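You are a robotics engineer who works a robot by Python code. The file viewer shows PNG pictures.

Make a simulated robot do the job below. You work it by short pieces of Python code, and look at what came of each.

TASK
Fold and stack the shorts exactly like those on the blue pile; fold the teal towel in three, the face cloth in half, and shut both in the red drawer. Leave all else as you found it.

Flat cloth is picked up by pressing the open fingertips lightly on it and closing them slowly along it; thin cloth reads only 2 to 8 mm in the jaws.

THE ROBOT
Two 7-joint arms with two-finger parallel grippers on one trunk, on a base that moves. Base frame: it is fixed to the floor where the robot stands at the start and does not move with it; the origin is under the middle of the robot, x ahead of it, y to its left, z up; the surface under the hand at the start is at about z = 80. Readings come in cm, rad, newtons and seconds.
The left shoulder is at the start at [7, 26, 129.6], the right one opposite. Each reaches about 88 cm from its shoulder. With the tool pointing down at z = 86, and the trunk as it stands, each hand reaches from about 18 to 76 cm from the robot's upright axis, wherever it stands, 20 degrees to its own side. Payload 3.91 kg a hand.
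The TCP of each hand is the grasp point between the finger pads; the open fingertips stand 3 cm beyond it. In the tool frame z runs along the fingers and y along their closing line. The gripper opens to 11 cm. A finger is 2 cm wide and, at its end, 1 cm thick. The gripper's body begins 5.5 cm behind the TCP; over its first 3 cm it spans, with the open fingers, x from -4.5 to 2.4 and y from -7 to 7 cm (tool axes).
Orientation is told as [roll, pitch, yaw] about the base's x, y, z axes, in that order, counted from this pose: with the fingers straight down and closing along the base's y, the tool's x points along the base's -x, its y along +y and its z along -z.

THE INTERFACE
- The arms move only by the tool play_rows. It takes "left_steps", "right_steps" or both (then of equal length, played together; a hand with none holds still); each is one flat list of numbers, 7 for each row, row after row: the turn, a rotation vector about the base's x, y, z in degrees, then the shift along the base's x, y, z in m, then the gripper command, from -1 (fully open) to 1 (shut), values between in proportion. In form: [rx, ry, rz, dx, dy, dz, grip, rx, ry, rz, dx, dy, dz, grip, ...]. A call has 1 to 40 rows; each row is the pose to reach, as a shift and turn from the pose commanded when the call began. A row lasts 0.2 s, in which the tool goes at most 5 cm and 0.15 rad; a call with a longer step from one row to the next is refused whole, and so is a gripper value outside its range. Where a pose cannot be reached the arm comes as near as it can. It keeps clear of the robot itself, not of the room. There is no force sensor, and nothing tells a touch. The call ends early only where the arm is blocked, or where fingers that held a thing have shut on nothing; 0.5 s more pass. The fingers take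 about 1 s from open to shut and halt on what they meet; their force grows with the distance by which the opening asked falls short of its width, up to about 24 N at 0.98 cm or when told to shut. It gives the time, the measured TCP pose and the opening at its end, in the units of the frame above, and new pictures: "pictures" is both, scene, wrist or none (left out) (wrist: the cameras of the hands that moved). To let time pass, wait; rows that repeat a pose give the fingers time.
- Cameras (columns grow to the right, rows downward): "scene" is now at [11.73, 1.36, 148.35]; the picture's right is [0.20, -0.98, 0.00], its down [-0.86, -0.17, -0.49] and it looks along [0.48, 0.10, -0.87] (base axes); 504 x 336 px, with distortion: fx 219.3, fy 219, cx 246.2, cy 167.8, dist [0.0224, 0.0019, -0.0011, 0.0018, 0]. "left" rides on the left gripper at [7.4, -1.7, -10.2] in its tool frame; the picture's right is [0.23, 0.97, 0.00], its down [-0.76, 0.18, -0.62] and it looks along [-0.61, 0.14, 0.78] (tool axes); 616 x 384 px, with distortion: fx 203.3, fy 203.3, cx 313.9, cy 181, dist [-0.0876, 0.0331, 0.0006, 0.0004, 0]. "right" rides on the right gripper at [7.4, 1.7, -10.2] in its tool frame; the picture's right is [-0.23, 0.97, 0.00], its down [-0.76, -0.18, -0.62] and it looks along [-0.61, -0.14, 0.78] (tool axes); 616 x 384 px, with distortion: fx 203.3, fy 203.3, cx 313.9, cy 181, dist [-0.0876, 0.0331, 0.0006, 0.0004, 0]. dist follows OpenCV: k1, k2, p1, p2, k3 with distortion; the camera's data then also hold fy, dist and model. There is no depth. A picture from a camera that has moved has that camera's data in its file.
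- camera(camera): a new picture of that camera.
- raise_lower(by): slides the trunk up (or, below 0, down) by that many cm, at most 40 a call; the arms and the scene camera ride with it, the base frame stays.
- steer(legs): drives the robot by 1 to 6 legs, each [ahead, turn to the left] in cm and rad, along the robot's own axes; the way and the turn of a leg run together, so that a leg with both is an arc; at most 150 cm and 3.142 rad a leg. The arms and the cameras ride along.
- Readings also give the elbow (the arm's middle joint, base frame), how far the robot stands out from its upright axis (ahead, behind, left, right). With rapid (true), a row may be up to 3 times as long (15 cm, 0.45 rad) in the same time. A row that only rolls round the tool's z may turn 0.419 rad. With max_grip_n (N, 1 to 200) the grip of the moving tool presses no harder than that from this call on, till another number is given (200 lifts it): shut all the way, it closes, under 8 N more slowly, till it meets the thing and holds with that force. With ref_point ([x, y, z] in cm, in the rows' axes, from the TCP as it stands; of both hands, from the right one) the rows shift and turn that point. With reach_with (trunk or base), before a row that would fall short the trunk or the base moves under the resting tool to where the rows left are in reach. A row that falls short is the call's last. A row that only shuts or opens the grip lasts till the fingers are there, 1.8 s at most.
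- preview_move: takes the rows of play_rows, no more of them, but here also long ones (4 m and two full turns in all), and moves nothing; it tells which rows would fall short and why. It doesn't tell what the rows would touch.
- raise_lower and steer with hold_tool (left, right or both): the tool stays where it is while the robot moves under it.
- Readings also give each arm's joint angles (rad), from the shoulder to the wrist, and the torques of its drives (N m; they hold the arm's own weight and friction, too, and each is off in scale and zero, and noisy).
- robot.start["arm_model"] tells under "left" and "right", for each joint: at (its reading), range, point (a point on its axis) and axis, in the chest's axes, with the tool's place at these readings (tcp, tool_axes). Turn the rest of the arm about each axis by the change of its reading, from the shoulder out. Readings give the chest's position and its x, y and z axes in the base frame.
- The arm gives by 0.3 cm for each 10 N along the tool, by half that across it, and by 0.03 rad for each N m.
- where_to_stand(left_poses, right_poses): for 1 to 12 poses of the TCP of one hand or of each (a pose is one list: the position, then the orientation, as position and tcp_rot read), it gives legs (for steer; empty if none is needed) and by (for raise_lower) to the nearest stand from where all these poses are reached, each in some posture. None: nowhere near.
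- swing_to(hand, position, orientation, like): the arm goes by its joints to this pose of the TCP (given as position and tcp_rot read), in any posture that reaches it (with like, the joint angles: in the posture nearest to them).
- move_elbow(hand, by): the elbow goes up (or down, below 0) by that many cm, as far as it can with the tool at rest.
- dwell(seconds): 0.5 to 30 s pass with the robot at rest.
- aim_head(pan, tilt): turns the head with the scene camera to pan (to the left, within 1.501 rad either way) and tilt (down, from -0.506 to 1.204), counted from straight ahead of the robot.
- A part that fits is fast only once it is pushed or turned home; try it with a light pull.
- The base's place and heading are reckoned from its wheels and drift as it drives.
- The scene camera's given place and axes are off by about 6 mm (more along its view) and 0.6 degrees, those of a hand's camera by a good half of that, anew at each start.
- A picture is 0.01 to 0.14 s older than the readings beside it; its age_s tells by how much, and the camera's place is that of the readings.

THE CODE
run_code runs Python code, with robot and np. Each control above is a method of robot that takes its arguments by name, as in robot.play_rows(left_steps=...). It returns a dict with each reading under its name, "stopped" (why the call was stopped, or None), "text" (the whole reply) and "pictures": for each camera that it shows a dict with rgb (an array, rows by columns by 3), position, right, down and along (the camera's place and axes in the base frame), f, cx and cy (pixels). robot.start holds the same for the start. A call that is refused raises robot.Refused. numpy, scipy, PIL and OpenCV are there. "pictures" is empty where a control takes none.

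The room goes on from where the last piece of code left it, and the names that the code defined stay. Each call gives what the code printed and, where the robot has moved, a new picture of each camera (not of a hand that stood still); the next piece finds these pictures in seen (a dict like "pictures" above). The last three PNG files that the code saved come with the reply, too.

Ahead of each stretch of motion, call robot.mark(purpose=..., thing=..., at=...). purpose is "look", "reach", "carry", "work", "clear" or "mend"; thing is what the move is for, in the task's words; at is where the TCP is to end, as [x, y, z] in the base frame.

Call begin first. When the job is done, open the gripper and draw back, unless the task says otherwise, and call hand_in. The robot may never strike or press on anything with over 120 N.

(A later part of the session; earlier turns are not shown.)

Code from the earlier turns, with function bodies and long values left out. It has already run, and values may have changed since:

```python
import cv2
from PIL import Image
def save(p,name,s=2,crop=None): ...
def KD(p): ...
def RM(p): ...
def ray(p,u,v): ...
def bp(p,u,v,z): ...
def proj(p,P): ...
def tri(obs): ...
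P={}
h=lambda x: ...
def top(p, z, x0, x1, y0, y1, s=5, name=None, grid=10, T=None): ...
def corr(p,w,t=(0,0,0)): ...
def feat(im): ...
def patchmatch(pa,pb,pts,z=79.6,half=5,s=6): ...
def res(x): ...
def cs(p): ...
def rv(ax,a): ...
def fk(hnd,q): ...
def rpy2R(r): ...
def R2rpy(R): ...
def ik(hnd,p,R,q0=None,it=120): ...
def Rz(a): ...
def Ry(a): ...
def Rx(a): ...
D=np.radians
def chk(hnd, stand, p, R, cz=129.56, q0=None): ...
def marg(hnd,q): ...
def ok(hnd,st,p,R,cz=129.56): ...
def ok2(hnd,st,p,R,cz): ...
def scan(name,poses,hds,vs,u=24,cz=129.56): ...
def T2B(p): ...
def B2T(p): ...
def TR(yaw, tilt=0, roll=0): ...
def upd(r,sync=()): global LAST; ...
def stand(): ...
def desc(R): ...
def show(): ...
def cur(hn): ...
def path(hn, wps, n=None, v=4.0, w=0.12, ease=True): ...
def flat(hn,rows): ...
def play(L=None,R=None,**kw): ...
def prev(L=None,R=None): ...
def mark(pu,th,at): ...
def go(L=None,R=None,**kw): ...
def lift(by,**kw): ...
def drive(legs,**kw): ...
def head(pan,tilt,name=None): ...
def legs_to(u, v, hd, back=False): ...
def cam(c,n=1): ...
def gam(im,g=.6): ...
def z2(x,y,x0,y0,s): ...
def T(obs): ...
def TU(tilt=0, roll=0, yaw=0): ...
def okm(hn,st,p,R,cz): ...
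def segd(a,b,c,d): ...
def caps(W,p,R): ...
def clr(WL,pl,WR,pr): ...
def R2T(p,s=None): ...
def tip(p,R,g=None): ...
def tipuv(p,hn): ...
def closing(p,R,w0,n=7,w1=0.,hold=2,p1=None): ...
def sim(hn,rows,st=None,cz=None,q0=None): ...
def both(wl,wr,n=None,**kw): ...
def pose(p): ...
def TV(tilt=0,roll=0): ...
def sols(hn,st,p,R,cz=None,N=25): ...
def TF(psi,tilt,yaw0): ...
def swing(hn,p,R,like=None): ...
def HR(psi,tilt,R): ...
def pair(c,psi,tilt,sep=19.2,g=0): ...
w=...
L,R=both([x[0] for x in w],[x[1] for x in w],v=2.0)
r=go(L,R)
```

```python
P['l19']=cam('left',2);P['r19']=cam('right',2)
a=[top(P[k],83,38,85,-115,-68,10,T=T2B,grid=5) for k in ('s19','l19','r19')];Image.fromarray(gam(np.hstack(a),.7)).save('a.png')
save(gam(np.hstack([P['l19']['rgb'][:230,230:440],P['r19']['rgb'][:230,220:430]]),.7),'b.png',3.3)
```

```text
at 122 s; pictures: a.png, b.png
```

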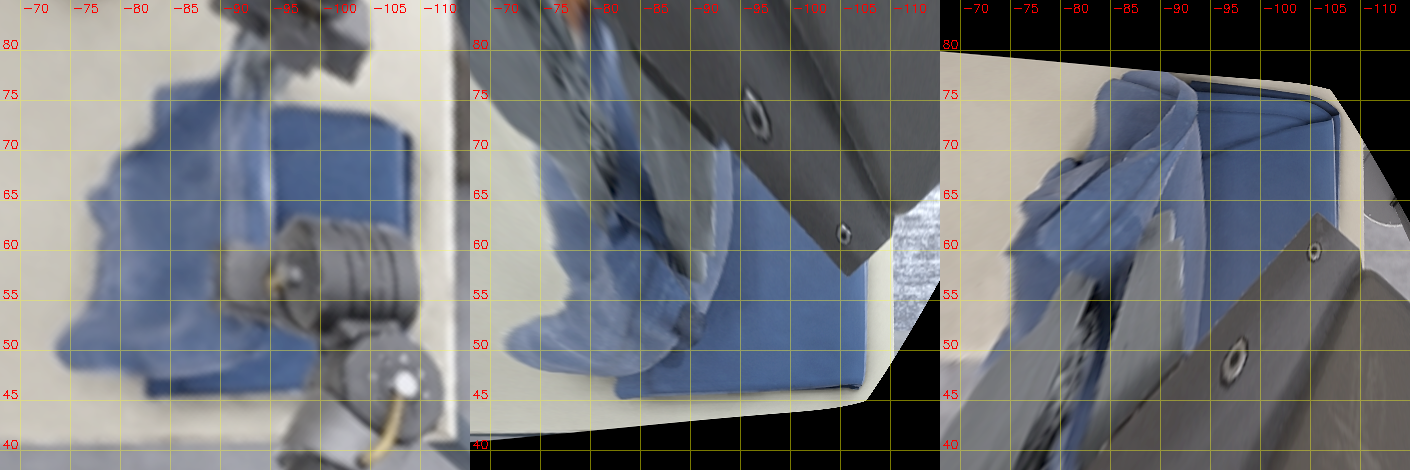

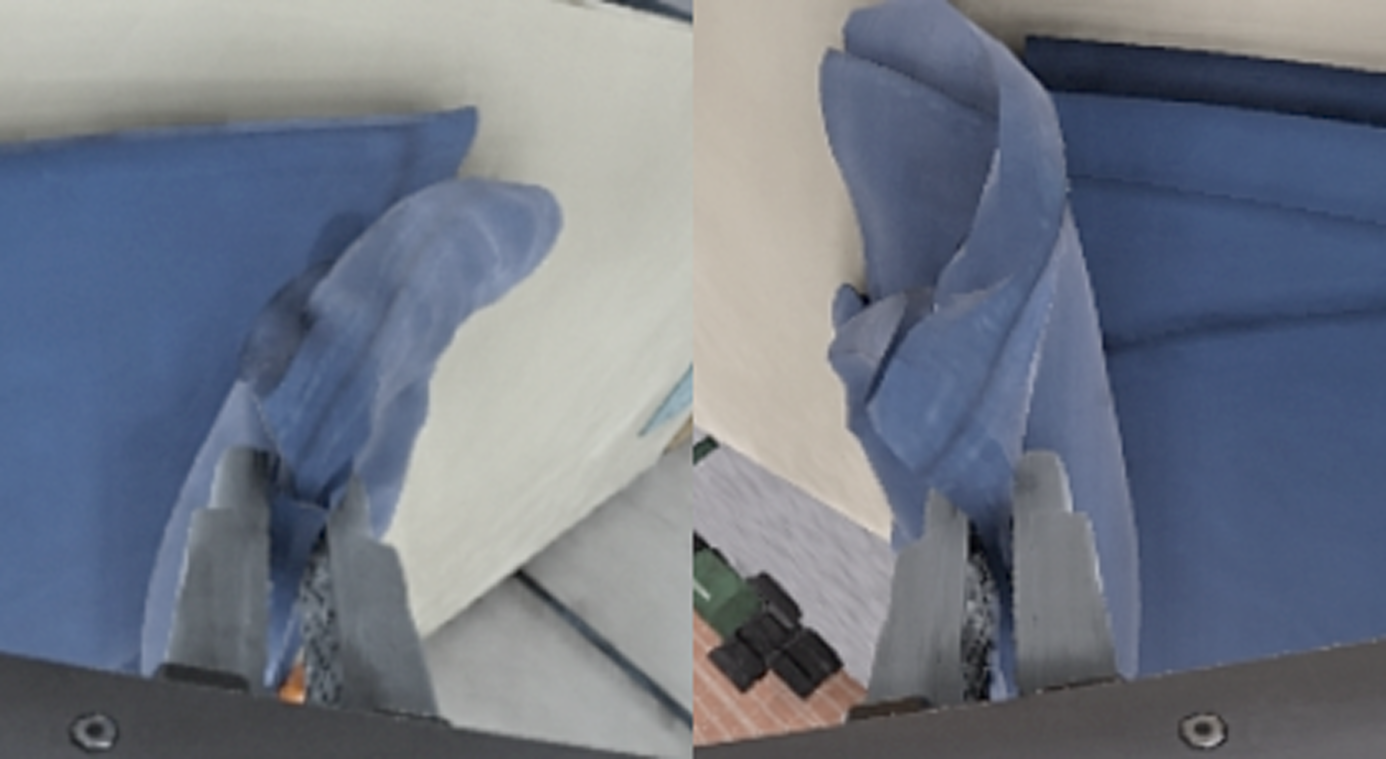

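```python
w=[pair((59.3,-101.5,88),90,46,19.4),pair((59.1,-104.8,85.2),90,48,19.4)]
L,R=both([x[0] for x in w],[x[1] for x in w],v=1.5)
r=go(L,R)
def look3(z=83.3,box=(38,85,-115,-68),s=10,key='x'):
    P['s'+key]=cam('scene',3);P['l'+key]=cam('left',2);P['r'+key]=cam('right',2)
    a=[top(P[k+key],z,*box,s,T=T2B,grid=5) for k in 'slr'];Image.fromarray(gam(np.hstack(a),.7)).save('a.png')
if r: look3(key='20');save(gam(np.hstack([P['l20']['rgb'][:230,200:440],P['r20']['rgb'][:230,200:440]]),.7),'b.png',3)
```

```text
t 124.6 stopped None stand [  14.2 -143.2   55.2] chest z 138.69
  left [  48.86 -106.97   87.23] [-8.4  7.4 48.4] w 0.96 err [0.03 0.02 0.06] q [ 0.65 -0.23 -1.79  0.99  0.74 -1.49 -0.1 ] elb [  18.76 -111.9   109.6 ] tq [ 9.39 -8.37  5.19  5.39  0.73 -0.13  0.14]
  right [  69.32 -106.99   87.15] [-171.7    7.3  -48.6] w 0.7 err [-0.05 -0.01 -0.02] q [ 0.97  0.68 -1.77  1.21 -0.07  0.12 -0.25] elb [  71.8 -144.   120.5] tq [26.95  7.77  5.41  0.35  2.27 -0.23 -0.08]
at 128 s; pictures: scene, right, left, a.png, b.png
```

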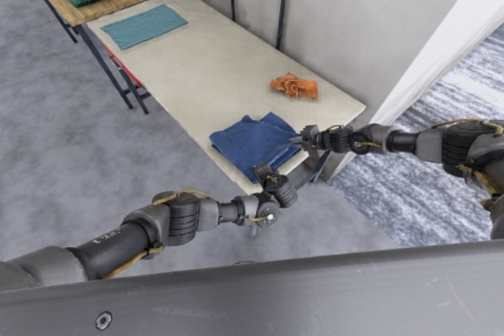

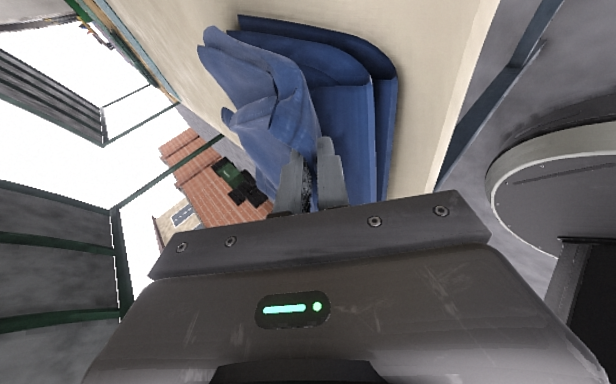

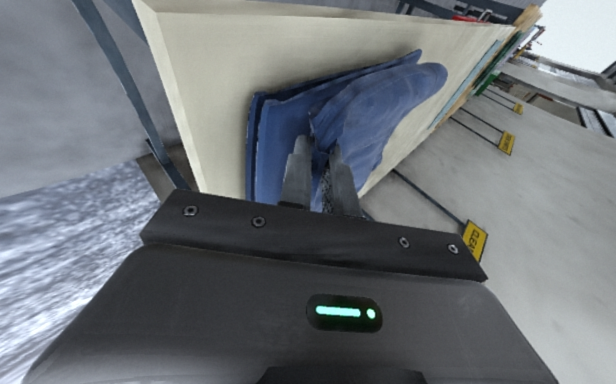

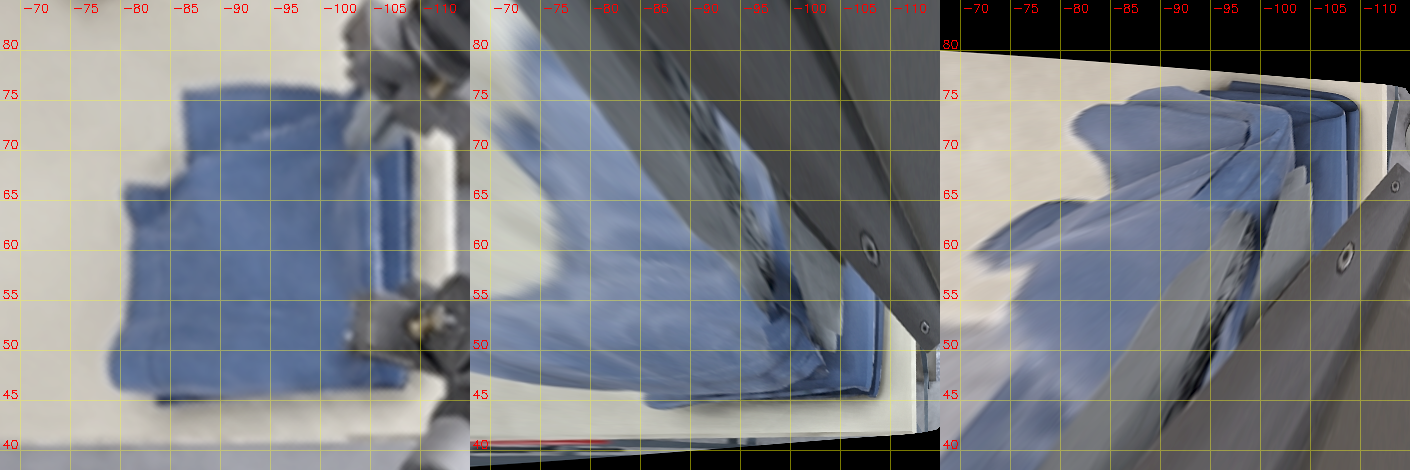

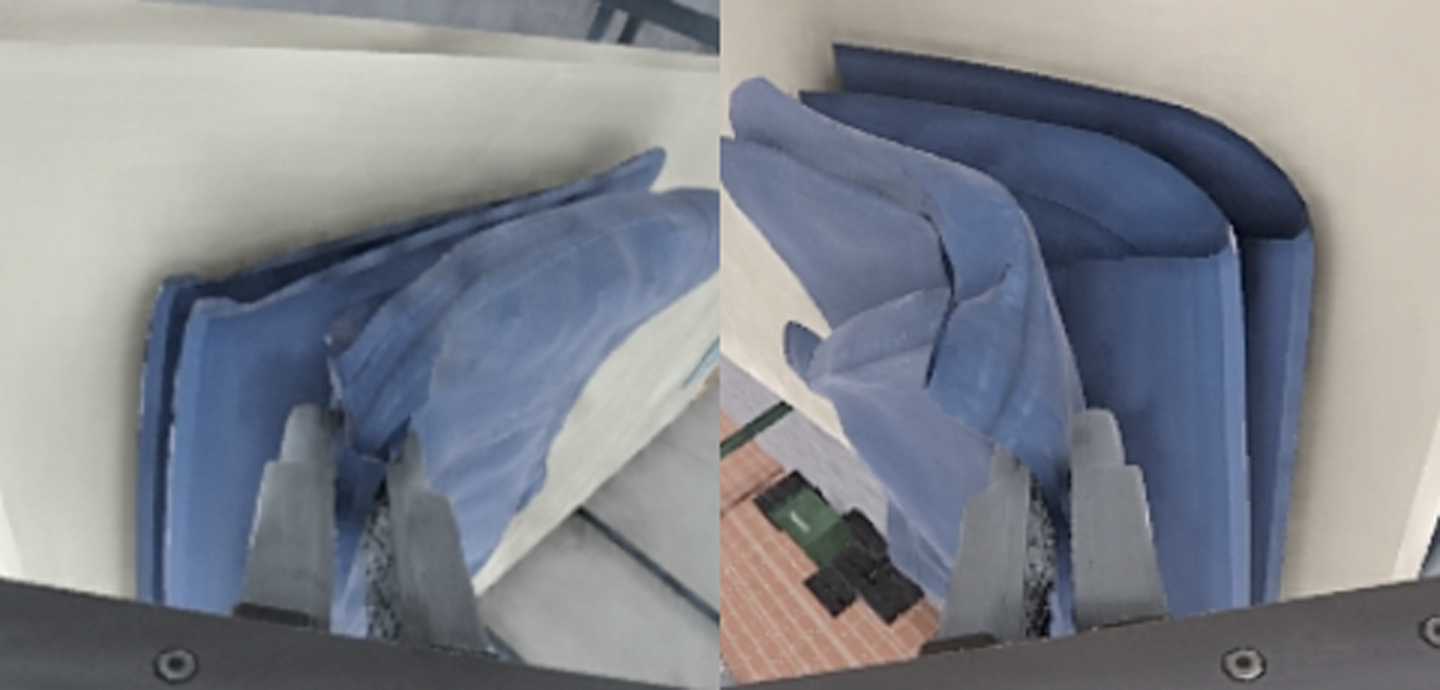

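```python
w=[pair((58.9,-106.2,84.7),90,48,19.4)]
L,R=both([x[0] for x in w],[x[1] for x in w],v=1.0)
go(L,R)
mark('clear','shorts',(70,-115,95))
a,b=pair((58.9,-106.2,84.8),90,48,19.4,2.8);play([a],[b])
w=[pair((58.9,-109.5,87),90,46,19.6,3),pair((58.9,-110,94),90,35,22,3)]
L,R=both([x[0] for x in w],[x[1] for x in w],v=2.0)
r=go(L,R)
look3(key='21');save(gam(P['s21']['rgb'],.7),'b.png',7,(190,90,330,200))
```

```text
t 129.2 stopped None stand [  14.2 -143.2   55.2] chest z 138.65
  left [  48.61 -108.3    86.73] [-8.4  7.3 48.5] w 0.96 err [-0.01  0.09  0.06] q [ 0.69 -0.22 -1.82  1.06  0.44 -1.55  0.22] elb [  18.83 -110.5   110.2 ] tq [ 9.32 -7.61  5.51  5.26  0.62 -0.25  0.13]
  right [  69.04 -108.37   86.73] [-171.7    7.3  -48.7] w 0.73 err [-0.13  0.02  0.06] q [ 0.95  0.71 -1.77  1.24 -0.05  0.11 -0.27] elb [  72.05 -145.08  120.3 ] tq [25.64  7.41  5.13  0.28  1.93 -0.16 -0.03]
t 132.2 stopped None stand [  14.2 -143.2   55.2] chest z 138.65
  left [  47.23 -111.72   96.4 ] [-6.4  9.1 35.3] w 3.07 err [-0.09 -0.03 -0.01] q [ 0.72 -0.12 -1.6   1.52  0.45 -1.83  0.07] elb [  17.12 -106.96  110.7 ] tq [11.29 -7.64  6.66  6.37  0.3   0.43  0.1 ]
  right [  70.43 -111.74   96.44] [-173.7    8.9  -35.7] w 2.81 err [-0.04 -0.06  0.03] q [ 1.22  0.87 -1.77  1.56 -0.49 -0.02 -0.08] elb [  75.94 -147.58  128.9 ] tq [26.42  3.62  6.29  1.02  1.77  0.33 -0.08]
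at 132 s; pictures: scene, right, left, a.png, b.png
```

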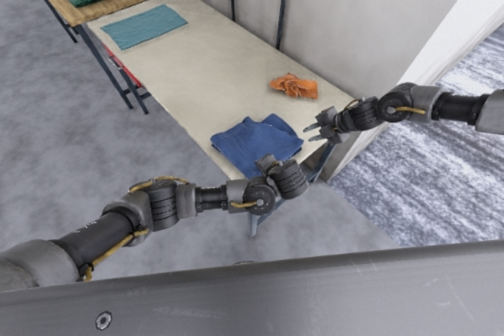

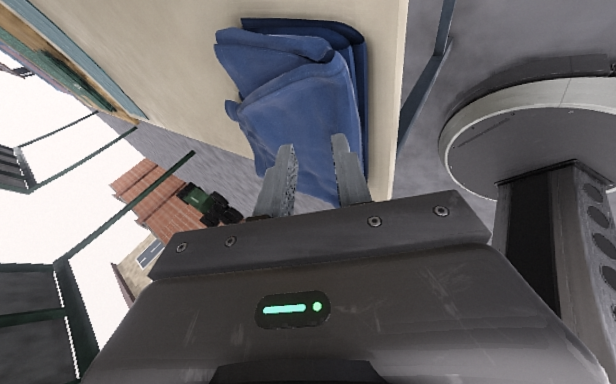

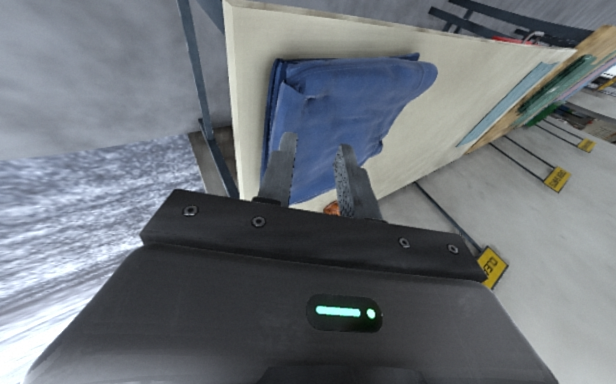

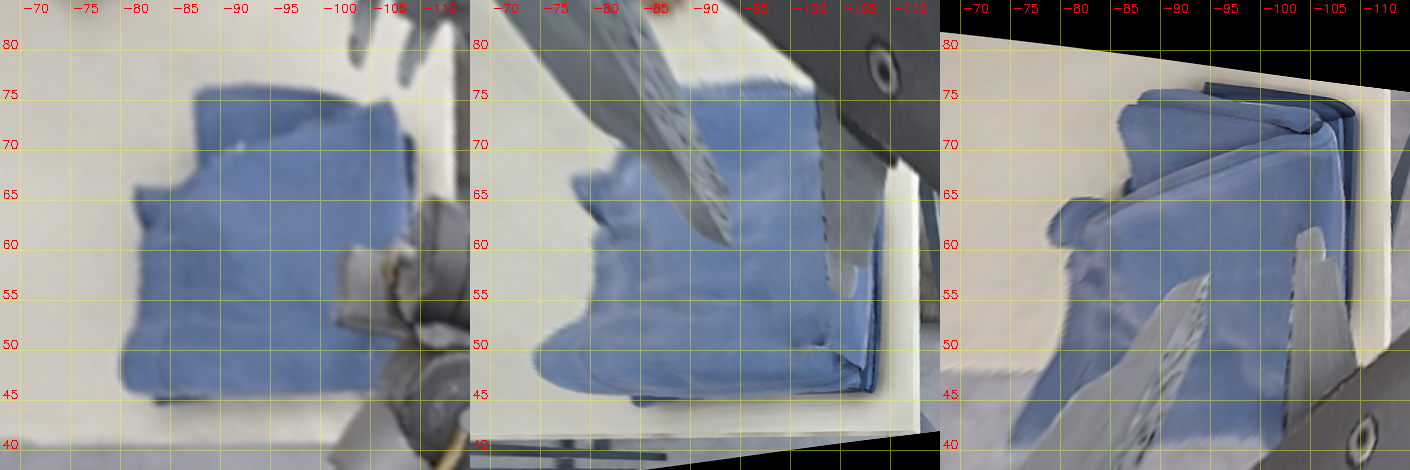

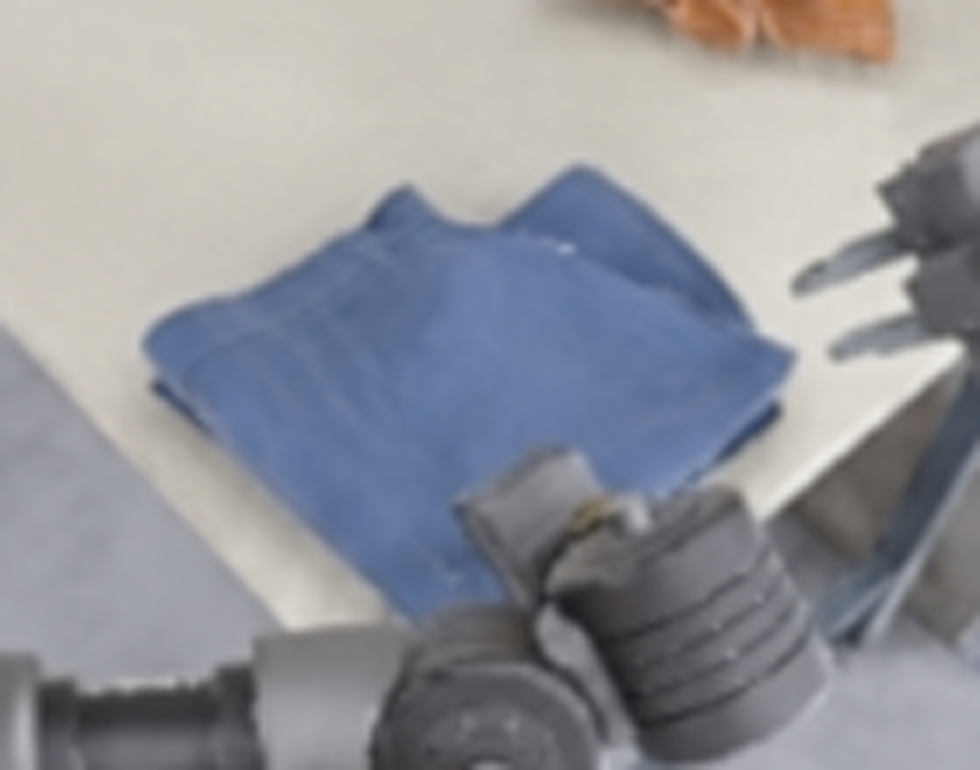

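```python
save(gam(P['r14']['rgb'][:200,190:390],.8),'a.png',5)
a=[top(P[k],81,85,115,-98,-65,16,T=T2B,grid=5) for k in ('r14','s17','s21')];Image.fromarray(np.hstack(a)).save('b.png')
a=[cv2.resize(P['s17']['rgb'][98:148,280:355],None,fx=8,fy=8,interpolation=cv2.INTER_CUBIC),cv2.resize(P['s4']['rgb'][120:170,130:205],None,fx=8,fy=8,interpolation=cv2.INTER_CUBIC)]
b=[cv2.resize(P['s21']['rgb'][60:110,260:335],None,fx=8,fy=8,interpolation=cv2.INTER_CUBIC),cv2.resize(P['l14']['rgb'][150:200,275:350],None,fx=8,fy=8,interpolation=cv2.INTER_CUBIC)]
Image.fromarray(np.vstack([np.hstack(a),np.hstack(b)])).save('c.png')
```

```text
at 132 s; pictures: a.png, b.png, c.png
```

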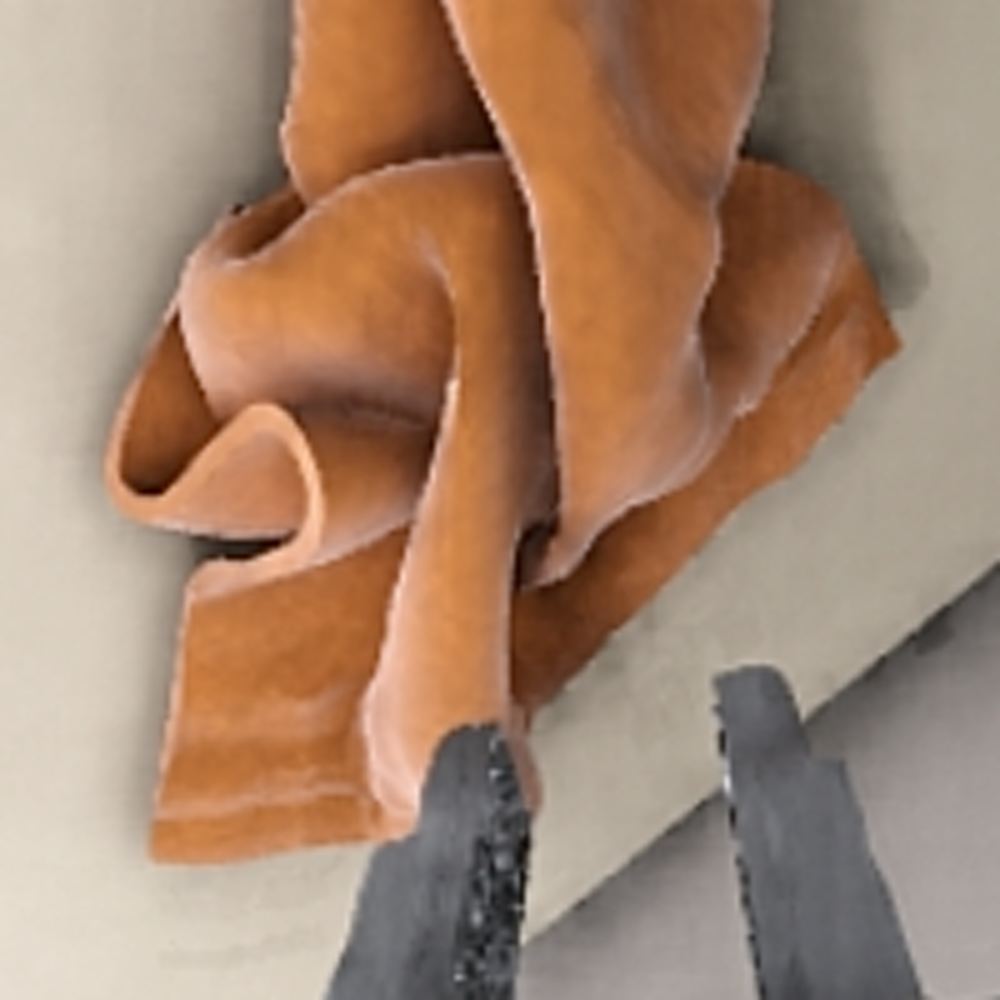

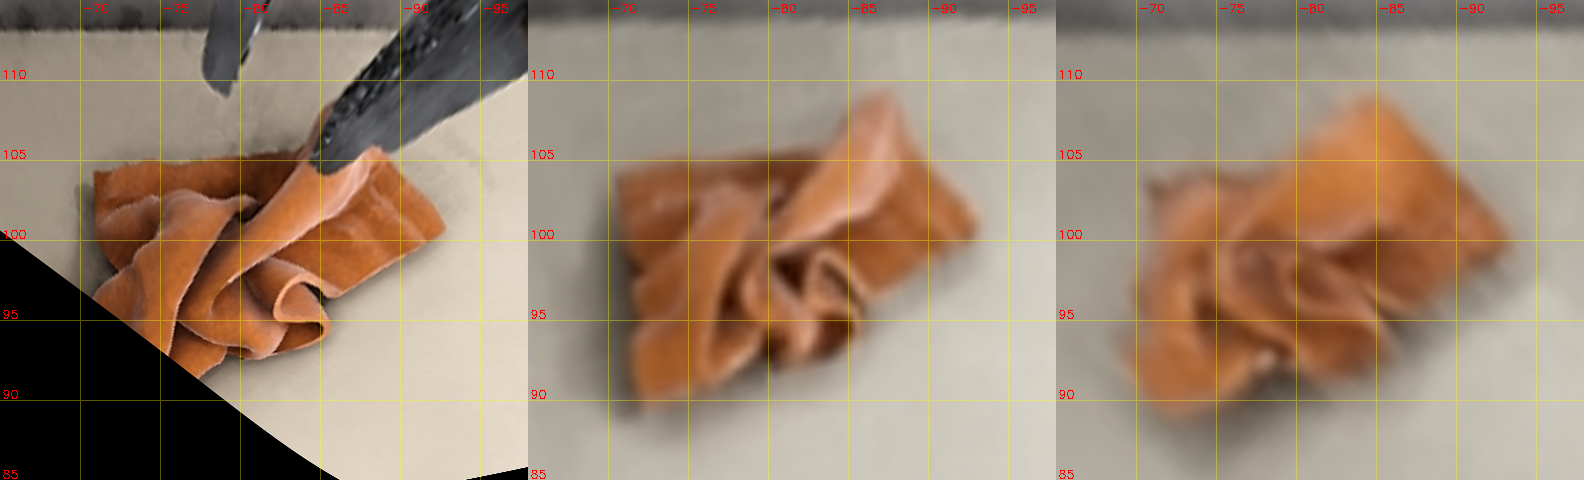

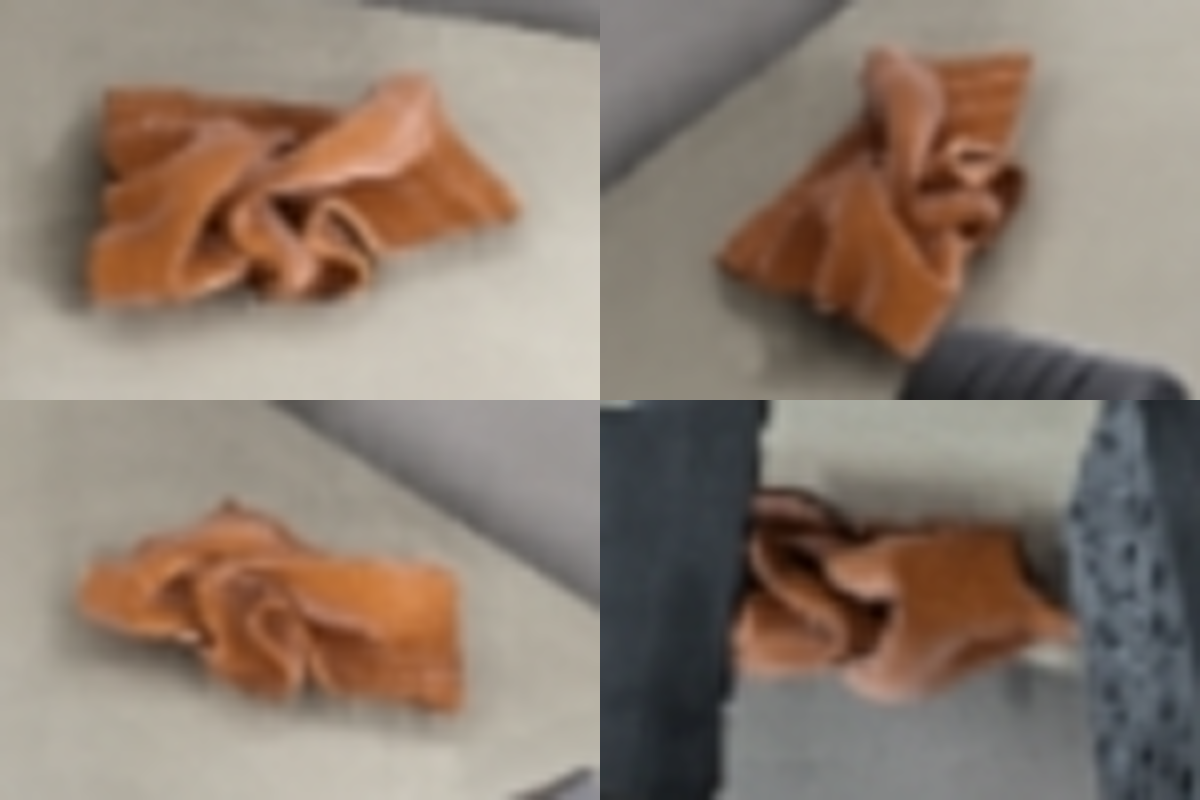

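```python
s=stand();hd=np.degrees(s[2])
mark('reach','face cloth',(101,-91,88))
qn=sols('left',s,R2T((52,10,99)),TR(hd,25))[0][1];print(qn)
r=go(L=path('left',[(R2T((50,0,98)),TR(hd-35,35),4),(R2T((52,10,99)),TR(hd,25),4)]))
q,ep,er,W=chk('right',s,R2T((52,-17,99)),TR(hd,25),138.6,np.array([.2,0.1,-.3,1.7,0,-1.5,.3]));print(q,ep,er)
if r: swing('right',R2T((52,-17,99)),TR(hd,25),q)
```

```text
[ 0.31  0.06 -0.53  1.87 -0.11 -1.73  0.64]
t 136.5 stopped None stand [  14.2 -143.2   55.2] chest z 138.57
  left [ 35.66 -94.85  99.01] [55.4 25.  -0.2] w 3.98 err [-0.02 -0.03  0.01] q [ 0.3   0.05 -0.52  1.88 -0.14 -1.74  0.66] elb [   4.5  -111.16  103.2 ] tq [10.11 -1.92  3.47  8.37  0.18  0.49  0.13]
  right [  70.43 -111.74   96.4 ] [-173.7    8.9  -35.7] w 2.81 err [-0.04 -0.05 -0.01] q [ 1.22  0.87 -1.77  1.56 -0.49 -0.02 -0.08] elb [  75.94 -147.58  128.8 ] tq [26.11  3.69  6.34  1.22  1.66  0.23 -0.02]
[ 0.23  0.08 -0.36  1.95  0.02 -1.72  0.35] 0.0 0.0
t 139.3 stopped None stand [  14.2 -143.2   55.2] chest z 138.61
  left [ 35.63 -94.82  99.05] [55.4 25.  -0.1] w 3.98 err [-0.05  0.    0.05] q [ 0.3   0.05 -0.51  1.88 -0.14 -1.74  0.65] elb [   4.5  -111.16  103.3 ] tq [ 9.89 -1.73  2.52  8.08  0.11  0.65  0.17]
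  right [  57.83 -110.21   98.99] [55.  24.9  0.1] w 2.81 err [0. 0. 0.] q [ 0.23  0.08 -0.36  1.94  0.02 -1.73  0.35] elb [  47.71 -144.11  102.5 ] tq [18.28 -1.31  0.84  5.73  0.05  0.36  0.03]
at 139 s; pictures: scene, right, left
```

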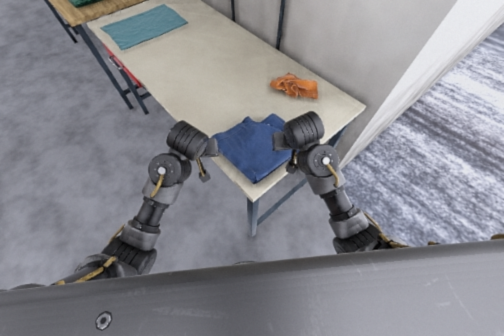

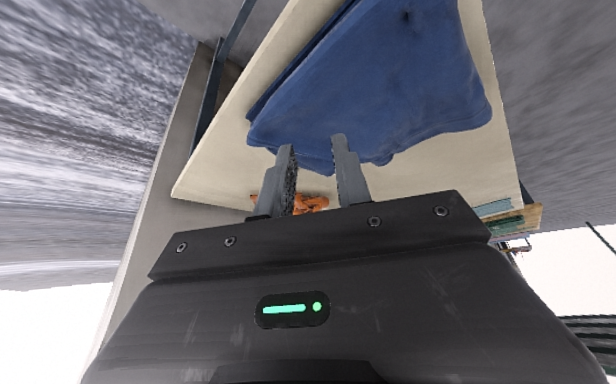

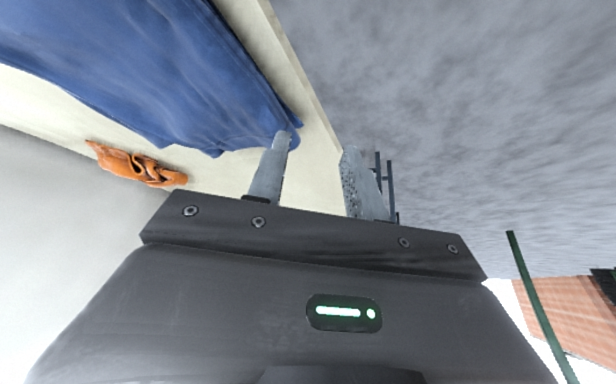

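```python
lg=legs_to(31,-71,20);print(lg)
r=drive(lg+[[0,D(-27)]]);print(r['text'][-60:])
p=head(-0.25,1.05,'s22');P['s22']=cam('scene',3)
top(P['s22'],80,30,125,-125,-25,9,'a.png',T=T2B,grid=10)
```

```text
[[0, np.float64(1.3726785460389284)], [np.float64(87.9380149874029), np.float64(-1.9876126956400615)]]
t 149.4 stopped None stand [ 33.7 -69.1  -6.1] chest z 138.61
  left [ 86.73 -64.24  98.98] [-5.8 25.  -0.1] w 3.98 err [0. 0. 0.] q [ 0.3   0.05 -0.52  1.88 -0.14 -1.73  0.65] elb [ 57.36 -44.79 103.3 ] tq [ 9.89 -2.52  2.92  7.95  0.1   0.61  0.19]
  right [ 84.   -91.18  98.95] [-5.9 24.9 -0.1] w 2.81 err [0. 0. 0.] q [ 0.23  0.08 -0.36  1.94  0.02 -1.72  0.35] elb [ 49.35 -98.67 102.5 ] tq [18.17 -2.44  1.22  5.77  0.19  0.42 -0.07]
0006, 1.0]]
head pan, tilt: [-0.099, 1.052]
cut short: leg 2
at 151 s; pictures: scene, right, left, a.png
```

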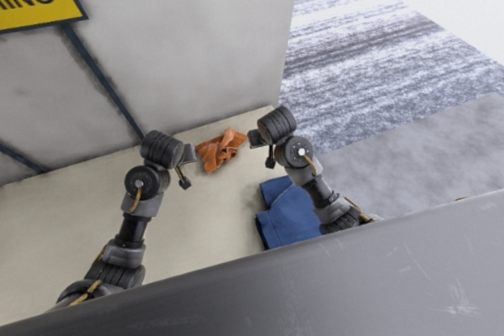

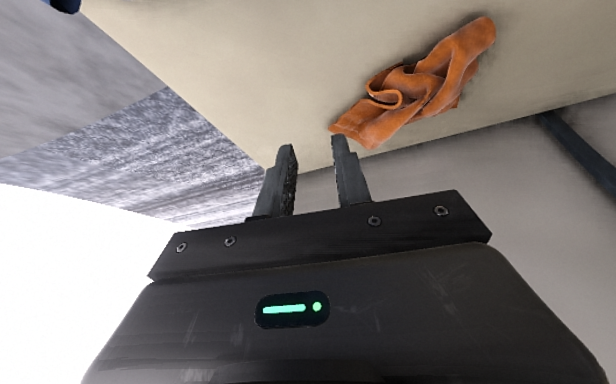

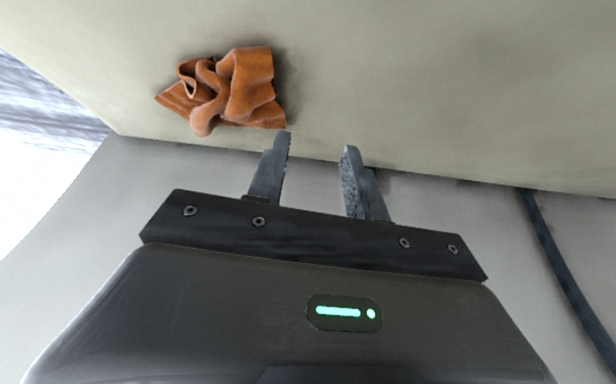

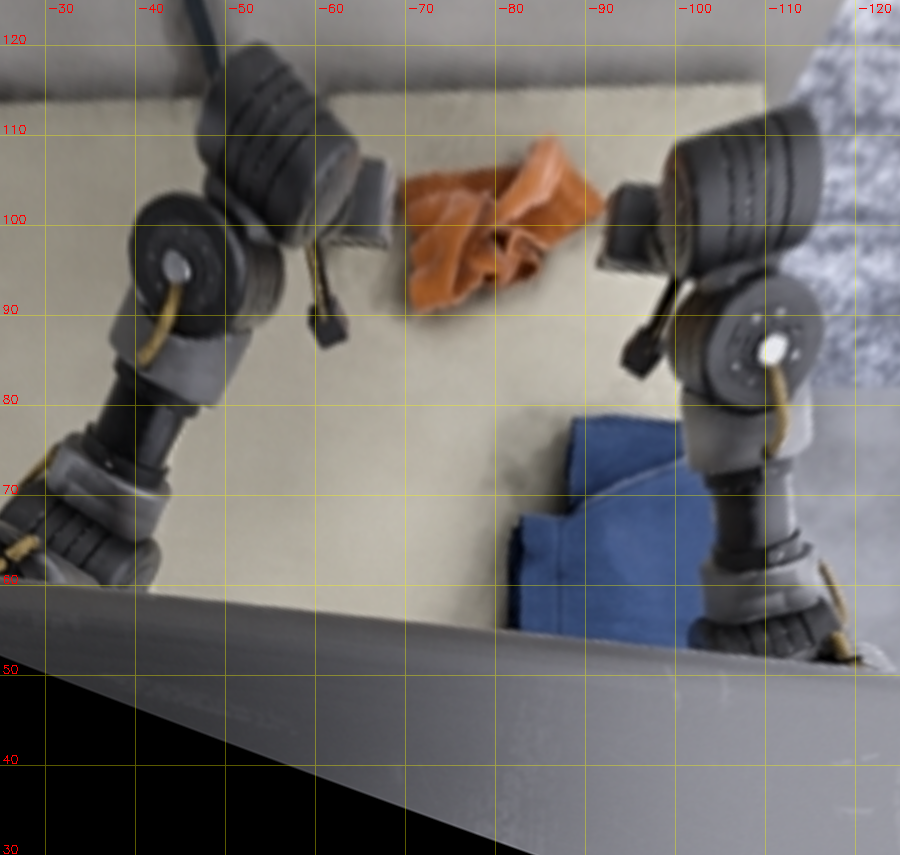

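```python
P['l22']=cam('left',4);P['r22']=cam('right',4)
save(gam(P['l22']['rgb'][35:145,145:300],.75),'a.png',8);save(gam(P['r22']['rgb'][5:160,320:505],.75),'b.png',6)
a=[top(P[k],80.3,85,115,-98,-65,18,T=T2B,grid=5) for k in ('l22','r22')];Image.fromarray(gam(np.hstack(a),.8)).save('c.png')
```

```text
at 151 s; pictures: a.png, b.png, c.png
```

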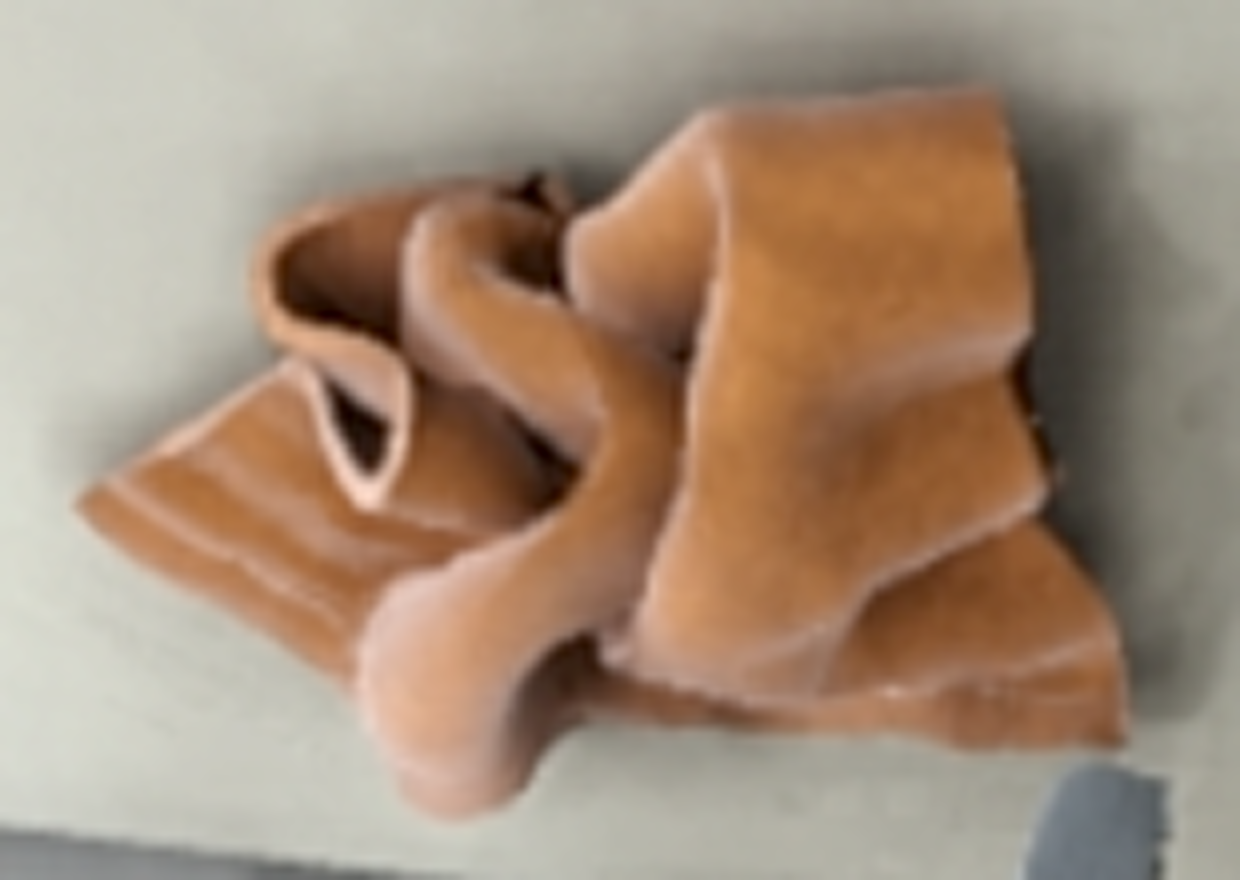

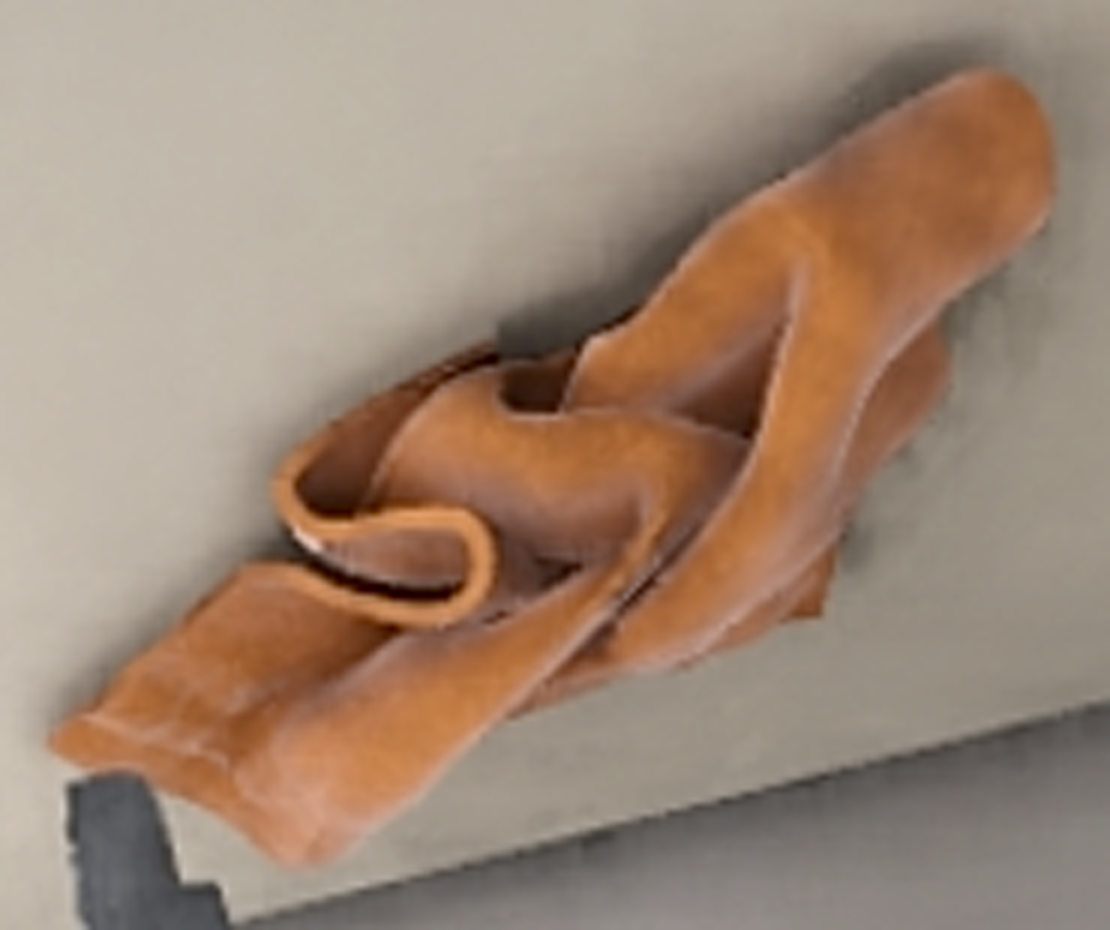

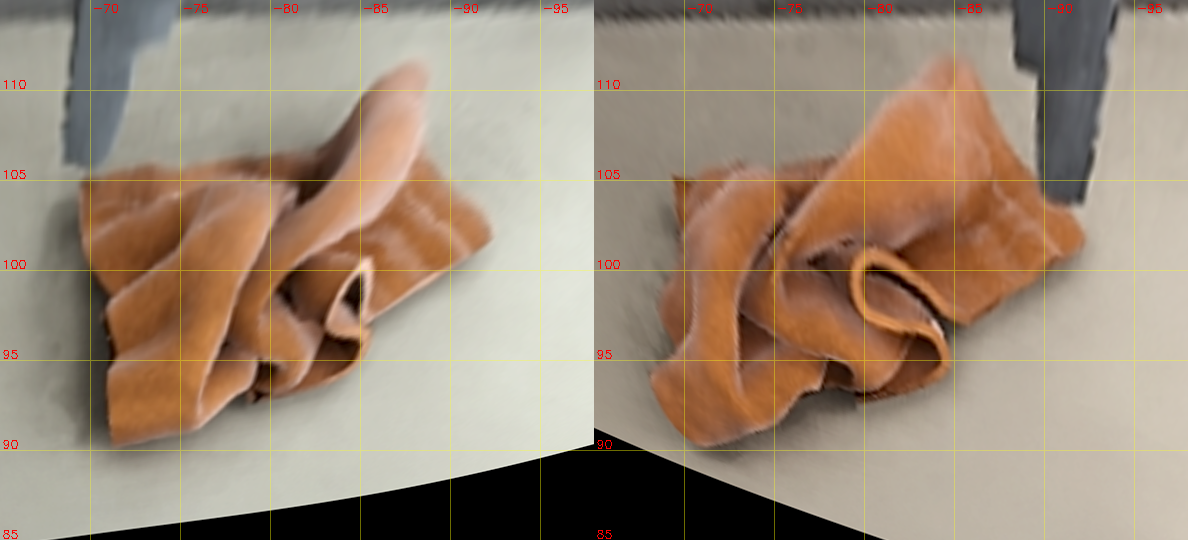

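```python
RA=TR(5,20);RB=TR(0,20)
L,R=both([tip((103.3,-71.2,94.5),RB,4.8)],[tip((102,-90.4,94.5),RA,4.8)])
mark('reach','face cloth',(101,-90.5,84))
r=go(L,R)
if r:
    lift(-8)
    P['l23']=cam('left',2);P['r23']=cam('right',2)
    a=[top(P[k],80.3,85,115,-98,-65,18,T=T2B,grid=5) for k in ('l23','r23')];Image.fromarray(gam(np.hstack(a),.8)).save('c.png')
```

```text
t 152.2 stopped None stand [ 33.7 -69.1  -6.1] chest z 138.61
  left [102.22 -71.19  97.35] [ 0.3 20.  -0.1] w 4.76 err [-0.05  0.01  0.03] q [ 0.74 -0.16 -0.46  1.   -0.07 -1.45  0.66] elb [ 69.81 -54.03 113.2 ] tq [17.23 -3.49  3.06  8.85  0.12  0.48  0.08]
  right [100.95 -90.45  97.35] [ 4.6 19.9  0.2] w 4.71 err [-0.02  0.04  0.03] q [ 0.66 -0.11 -0.14  1.15 -0.08 -1.47  0.07] elb [ 63.84 -93.75 110.7 ] tq [29.39 -3.04 -0.25  6.71  0.06  0.46  0.04]
t 153.8 stopped None stand [ 33.7 -69.1  -6.1] chest z 130.65
  left [102.2  -71.14  89.41] [ 0.3 20.1 -0.1] w 4.76 err [0. 0. 0.] q [ 0.74 -0.16 -0.46  1.   -0.08 -1.44  0.67] elb [ 69.88 -53.91 105.2 ] tq [17.23 -4.75  2.19  8.49  0.19  0.64  0.15]
  right [100.93 -90.4   89.44] [ 4.6 20.   0.2] w 4.71 err [0. 0. 0.] q [ 0.66 -0.11 -0.14  1.15 -0.07 -1.47  0.06] elb [ 63.84 -93.75 102.8 ] tq [29.41 -3.12 -0.19  6.3   0.04  0.51  0.01]
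at 154 s; pictures: scene, right, left, c.png
```

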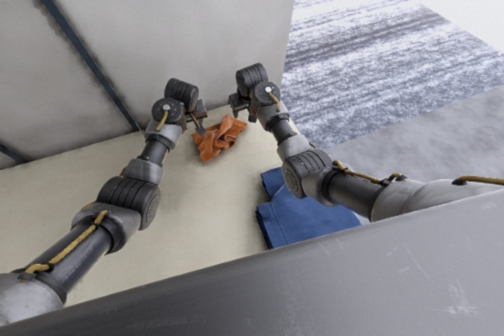

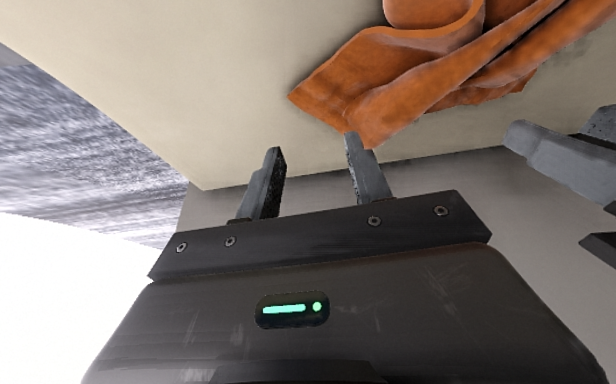

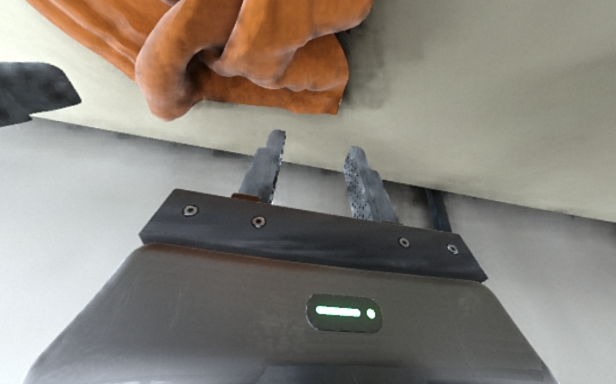

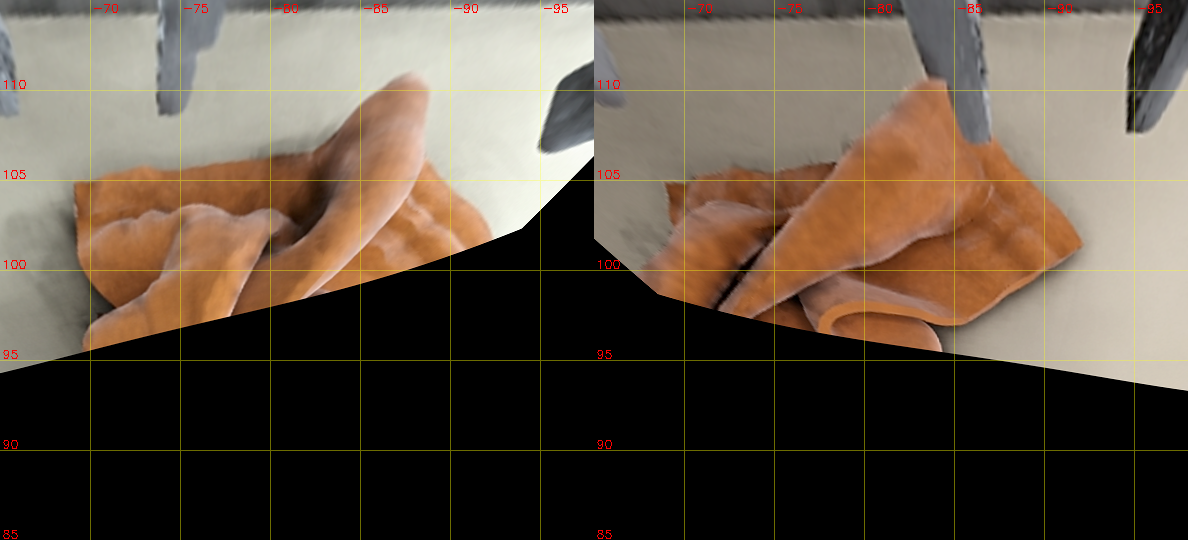

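```python
RA=TR(5,16);RB=TR(0,16)
pb,pa=(104.1,-71.0,80.15),(101.9,-90.2,80.15)
L,R=both([tip((104.4,-71,83),RB,4.8),tip(pb,RB,4.8)],[tip((101.9,-90.2,83),RA,4.8),tip(pa,RA,4.8)],v=1.8)
r=go(L,R)
if r:
    mark('work','face cloth',(101,-90.2,83))
    r=go(closing(pb,RB,4.8,n=6,hold=1,p1=(104.1,-71.0,80.05)),closing(pa,RA,4.8,n=6,hold=1,p1=(101.9,-90.2,80.05)))
```

```text
t 155.4 stopped None stand [ 33.7 -69.1  -6.1] chest z 130.67
  left [103.33 -71.03  83.46] [-0.1 16.5 -0.2] w 4.76 err [ 0.05 -0.03  0.43] q [ 0.84 -0.21 -0.41  0.61 -0.07 -1.21  0.63] elb [ 71.71 -55.93 108.2 ] tq [13.89 -2.85  1.7   5.6  -0.18  0.26  0.07]
  right [101.07 -90.28  83.35] [ 5.6 16.5 -0. ] w 4.68 err [-0.01 -0.01  0.32] q [ 0.7  -0.11 -0.15  0.89 -0.07 -1.31  0.05] elb [ 65.01 -93.78 103.9 ] tq [25.54 -3.9   0.05  4.17 -0.29 -0.1  -0.11]
t 159.0 stopped None stand [ 33.7 -69.1  -6.1] chest z 130.65
  left [103.36 -71.16  83.52] [-0.5 16.1 -0.3] w 0.57 err [ 0.09 -0.16  0.59] q [ 0.85 -0.21 -0.41  0.59 -0.08 -1.2   0.62] elb [ 71.87 -56.09 108.5 ] tq [12.87 -1.17  1.63  4.4   0.18 -0.27  0.08]
  right [101.04 -90.21  83.36] [ 5.7 16.6 -0.2] w 0.42 err [-0.03  0.06  0.43] q [ 0.7  -0.11 -0.15  0.89 -0.07 -1.31  0.05] elb [ 65.01 -93.78 103.8 ] tq [23.86 -1.83  0.26  4.08  0.18 -0.41 -0.04]
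at 159 s; pictures: scene, right, left
```

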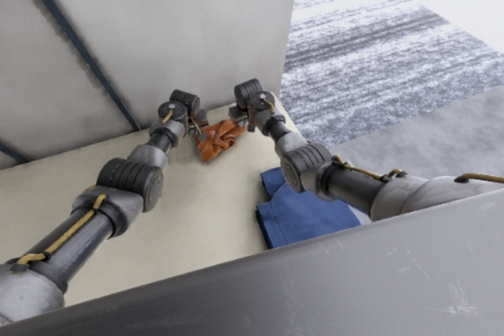

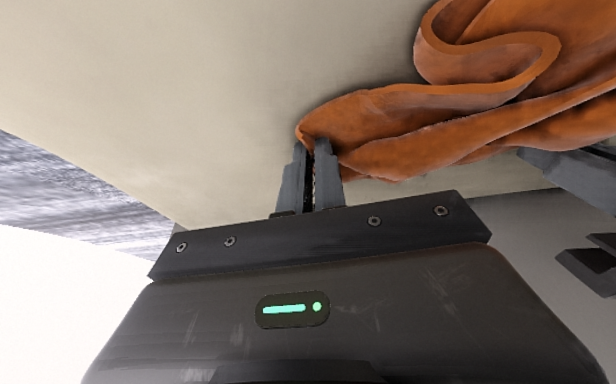

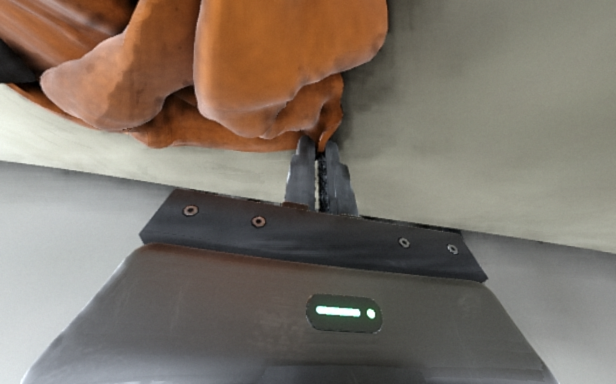

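```python
mark('carry','face cloth',(92,-86,114))
lift(9)
L,R=both([tip((100,-68,100),TU(28,-8),0),tip((94,-63,113),TU(42,-15),0)],[tip((99,-88.5,100),TU(28,8),0),tip((94,-85,113),TU(42,15),0)],v=2.5)
r=go(L,R)
P['s24']=cam('scene',3);save(P['s24'],'a.png',5,(110,40,330,200))
```

```text
t 160.7 stopped None stand [ 33.7 -69.1  -6.1] chest z 139.58
  left [103.37 -71.02  91.79] [-0.5 15.6 -0. ] w 0.57 err [0. 0. 0.] q [ 0.85 -0.21 -0.41  0.58 -0.08 -1.2   0.62] elb [ 71.87 -56.09 117.4 ] tq [18.81 -3.76  2.07  8.85  0.02  0.37  0.13]
  right [101.15 -90.28  91.73] [ 5.7 16.1 -0.3] w 0.42 err [0. 0. 0.] q [ 0.7  -0.11 -0.16  0.88 -0.07 -1.3   0.06] elb [ 65.01 -93.78 112.8 ] tq [31.28 -3.12  0.21  6.78  0.05  0.21  0.02]
t 164.4 stopped None stand [ 33.7 -69.1  -6.1] chest z 139.59
  left [ 91.88 -62.75 115.33] [ 13.6  40.8 -20.9] w 0.65 err [-0.11 -0.32  0.18] q [ 0.41 -0.03 -0.32  2.1  -0.1  -1.72  0.64] elb [ 60.9  -47.83 106.  ] tq [10.38  4.33  6.71  6.72  0.58 -0.61  0.11]
  right [ 91.87 -85.18 115.27] [-12.4  39.8  20.1] w 0.47 err [-0.12  0.39  0.12] q [ 0.44 -0.18 -0.25  1.99  0.29 -1.71 -0.01] elb [ 57.33 -90.01 107.3 ] tq [23.58  1.01  3.74  5.8   0.77  1.93  0.24]
at 166 s; pictures: scene, right, left, a.png
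```

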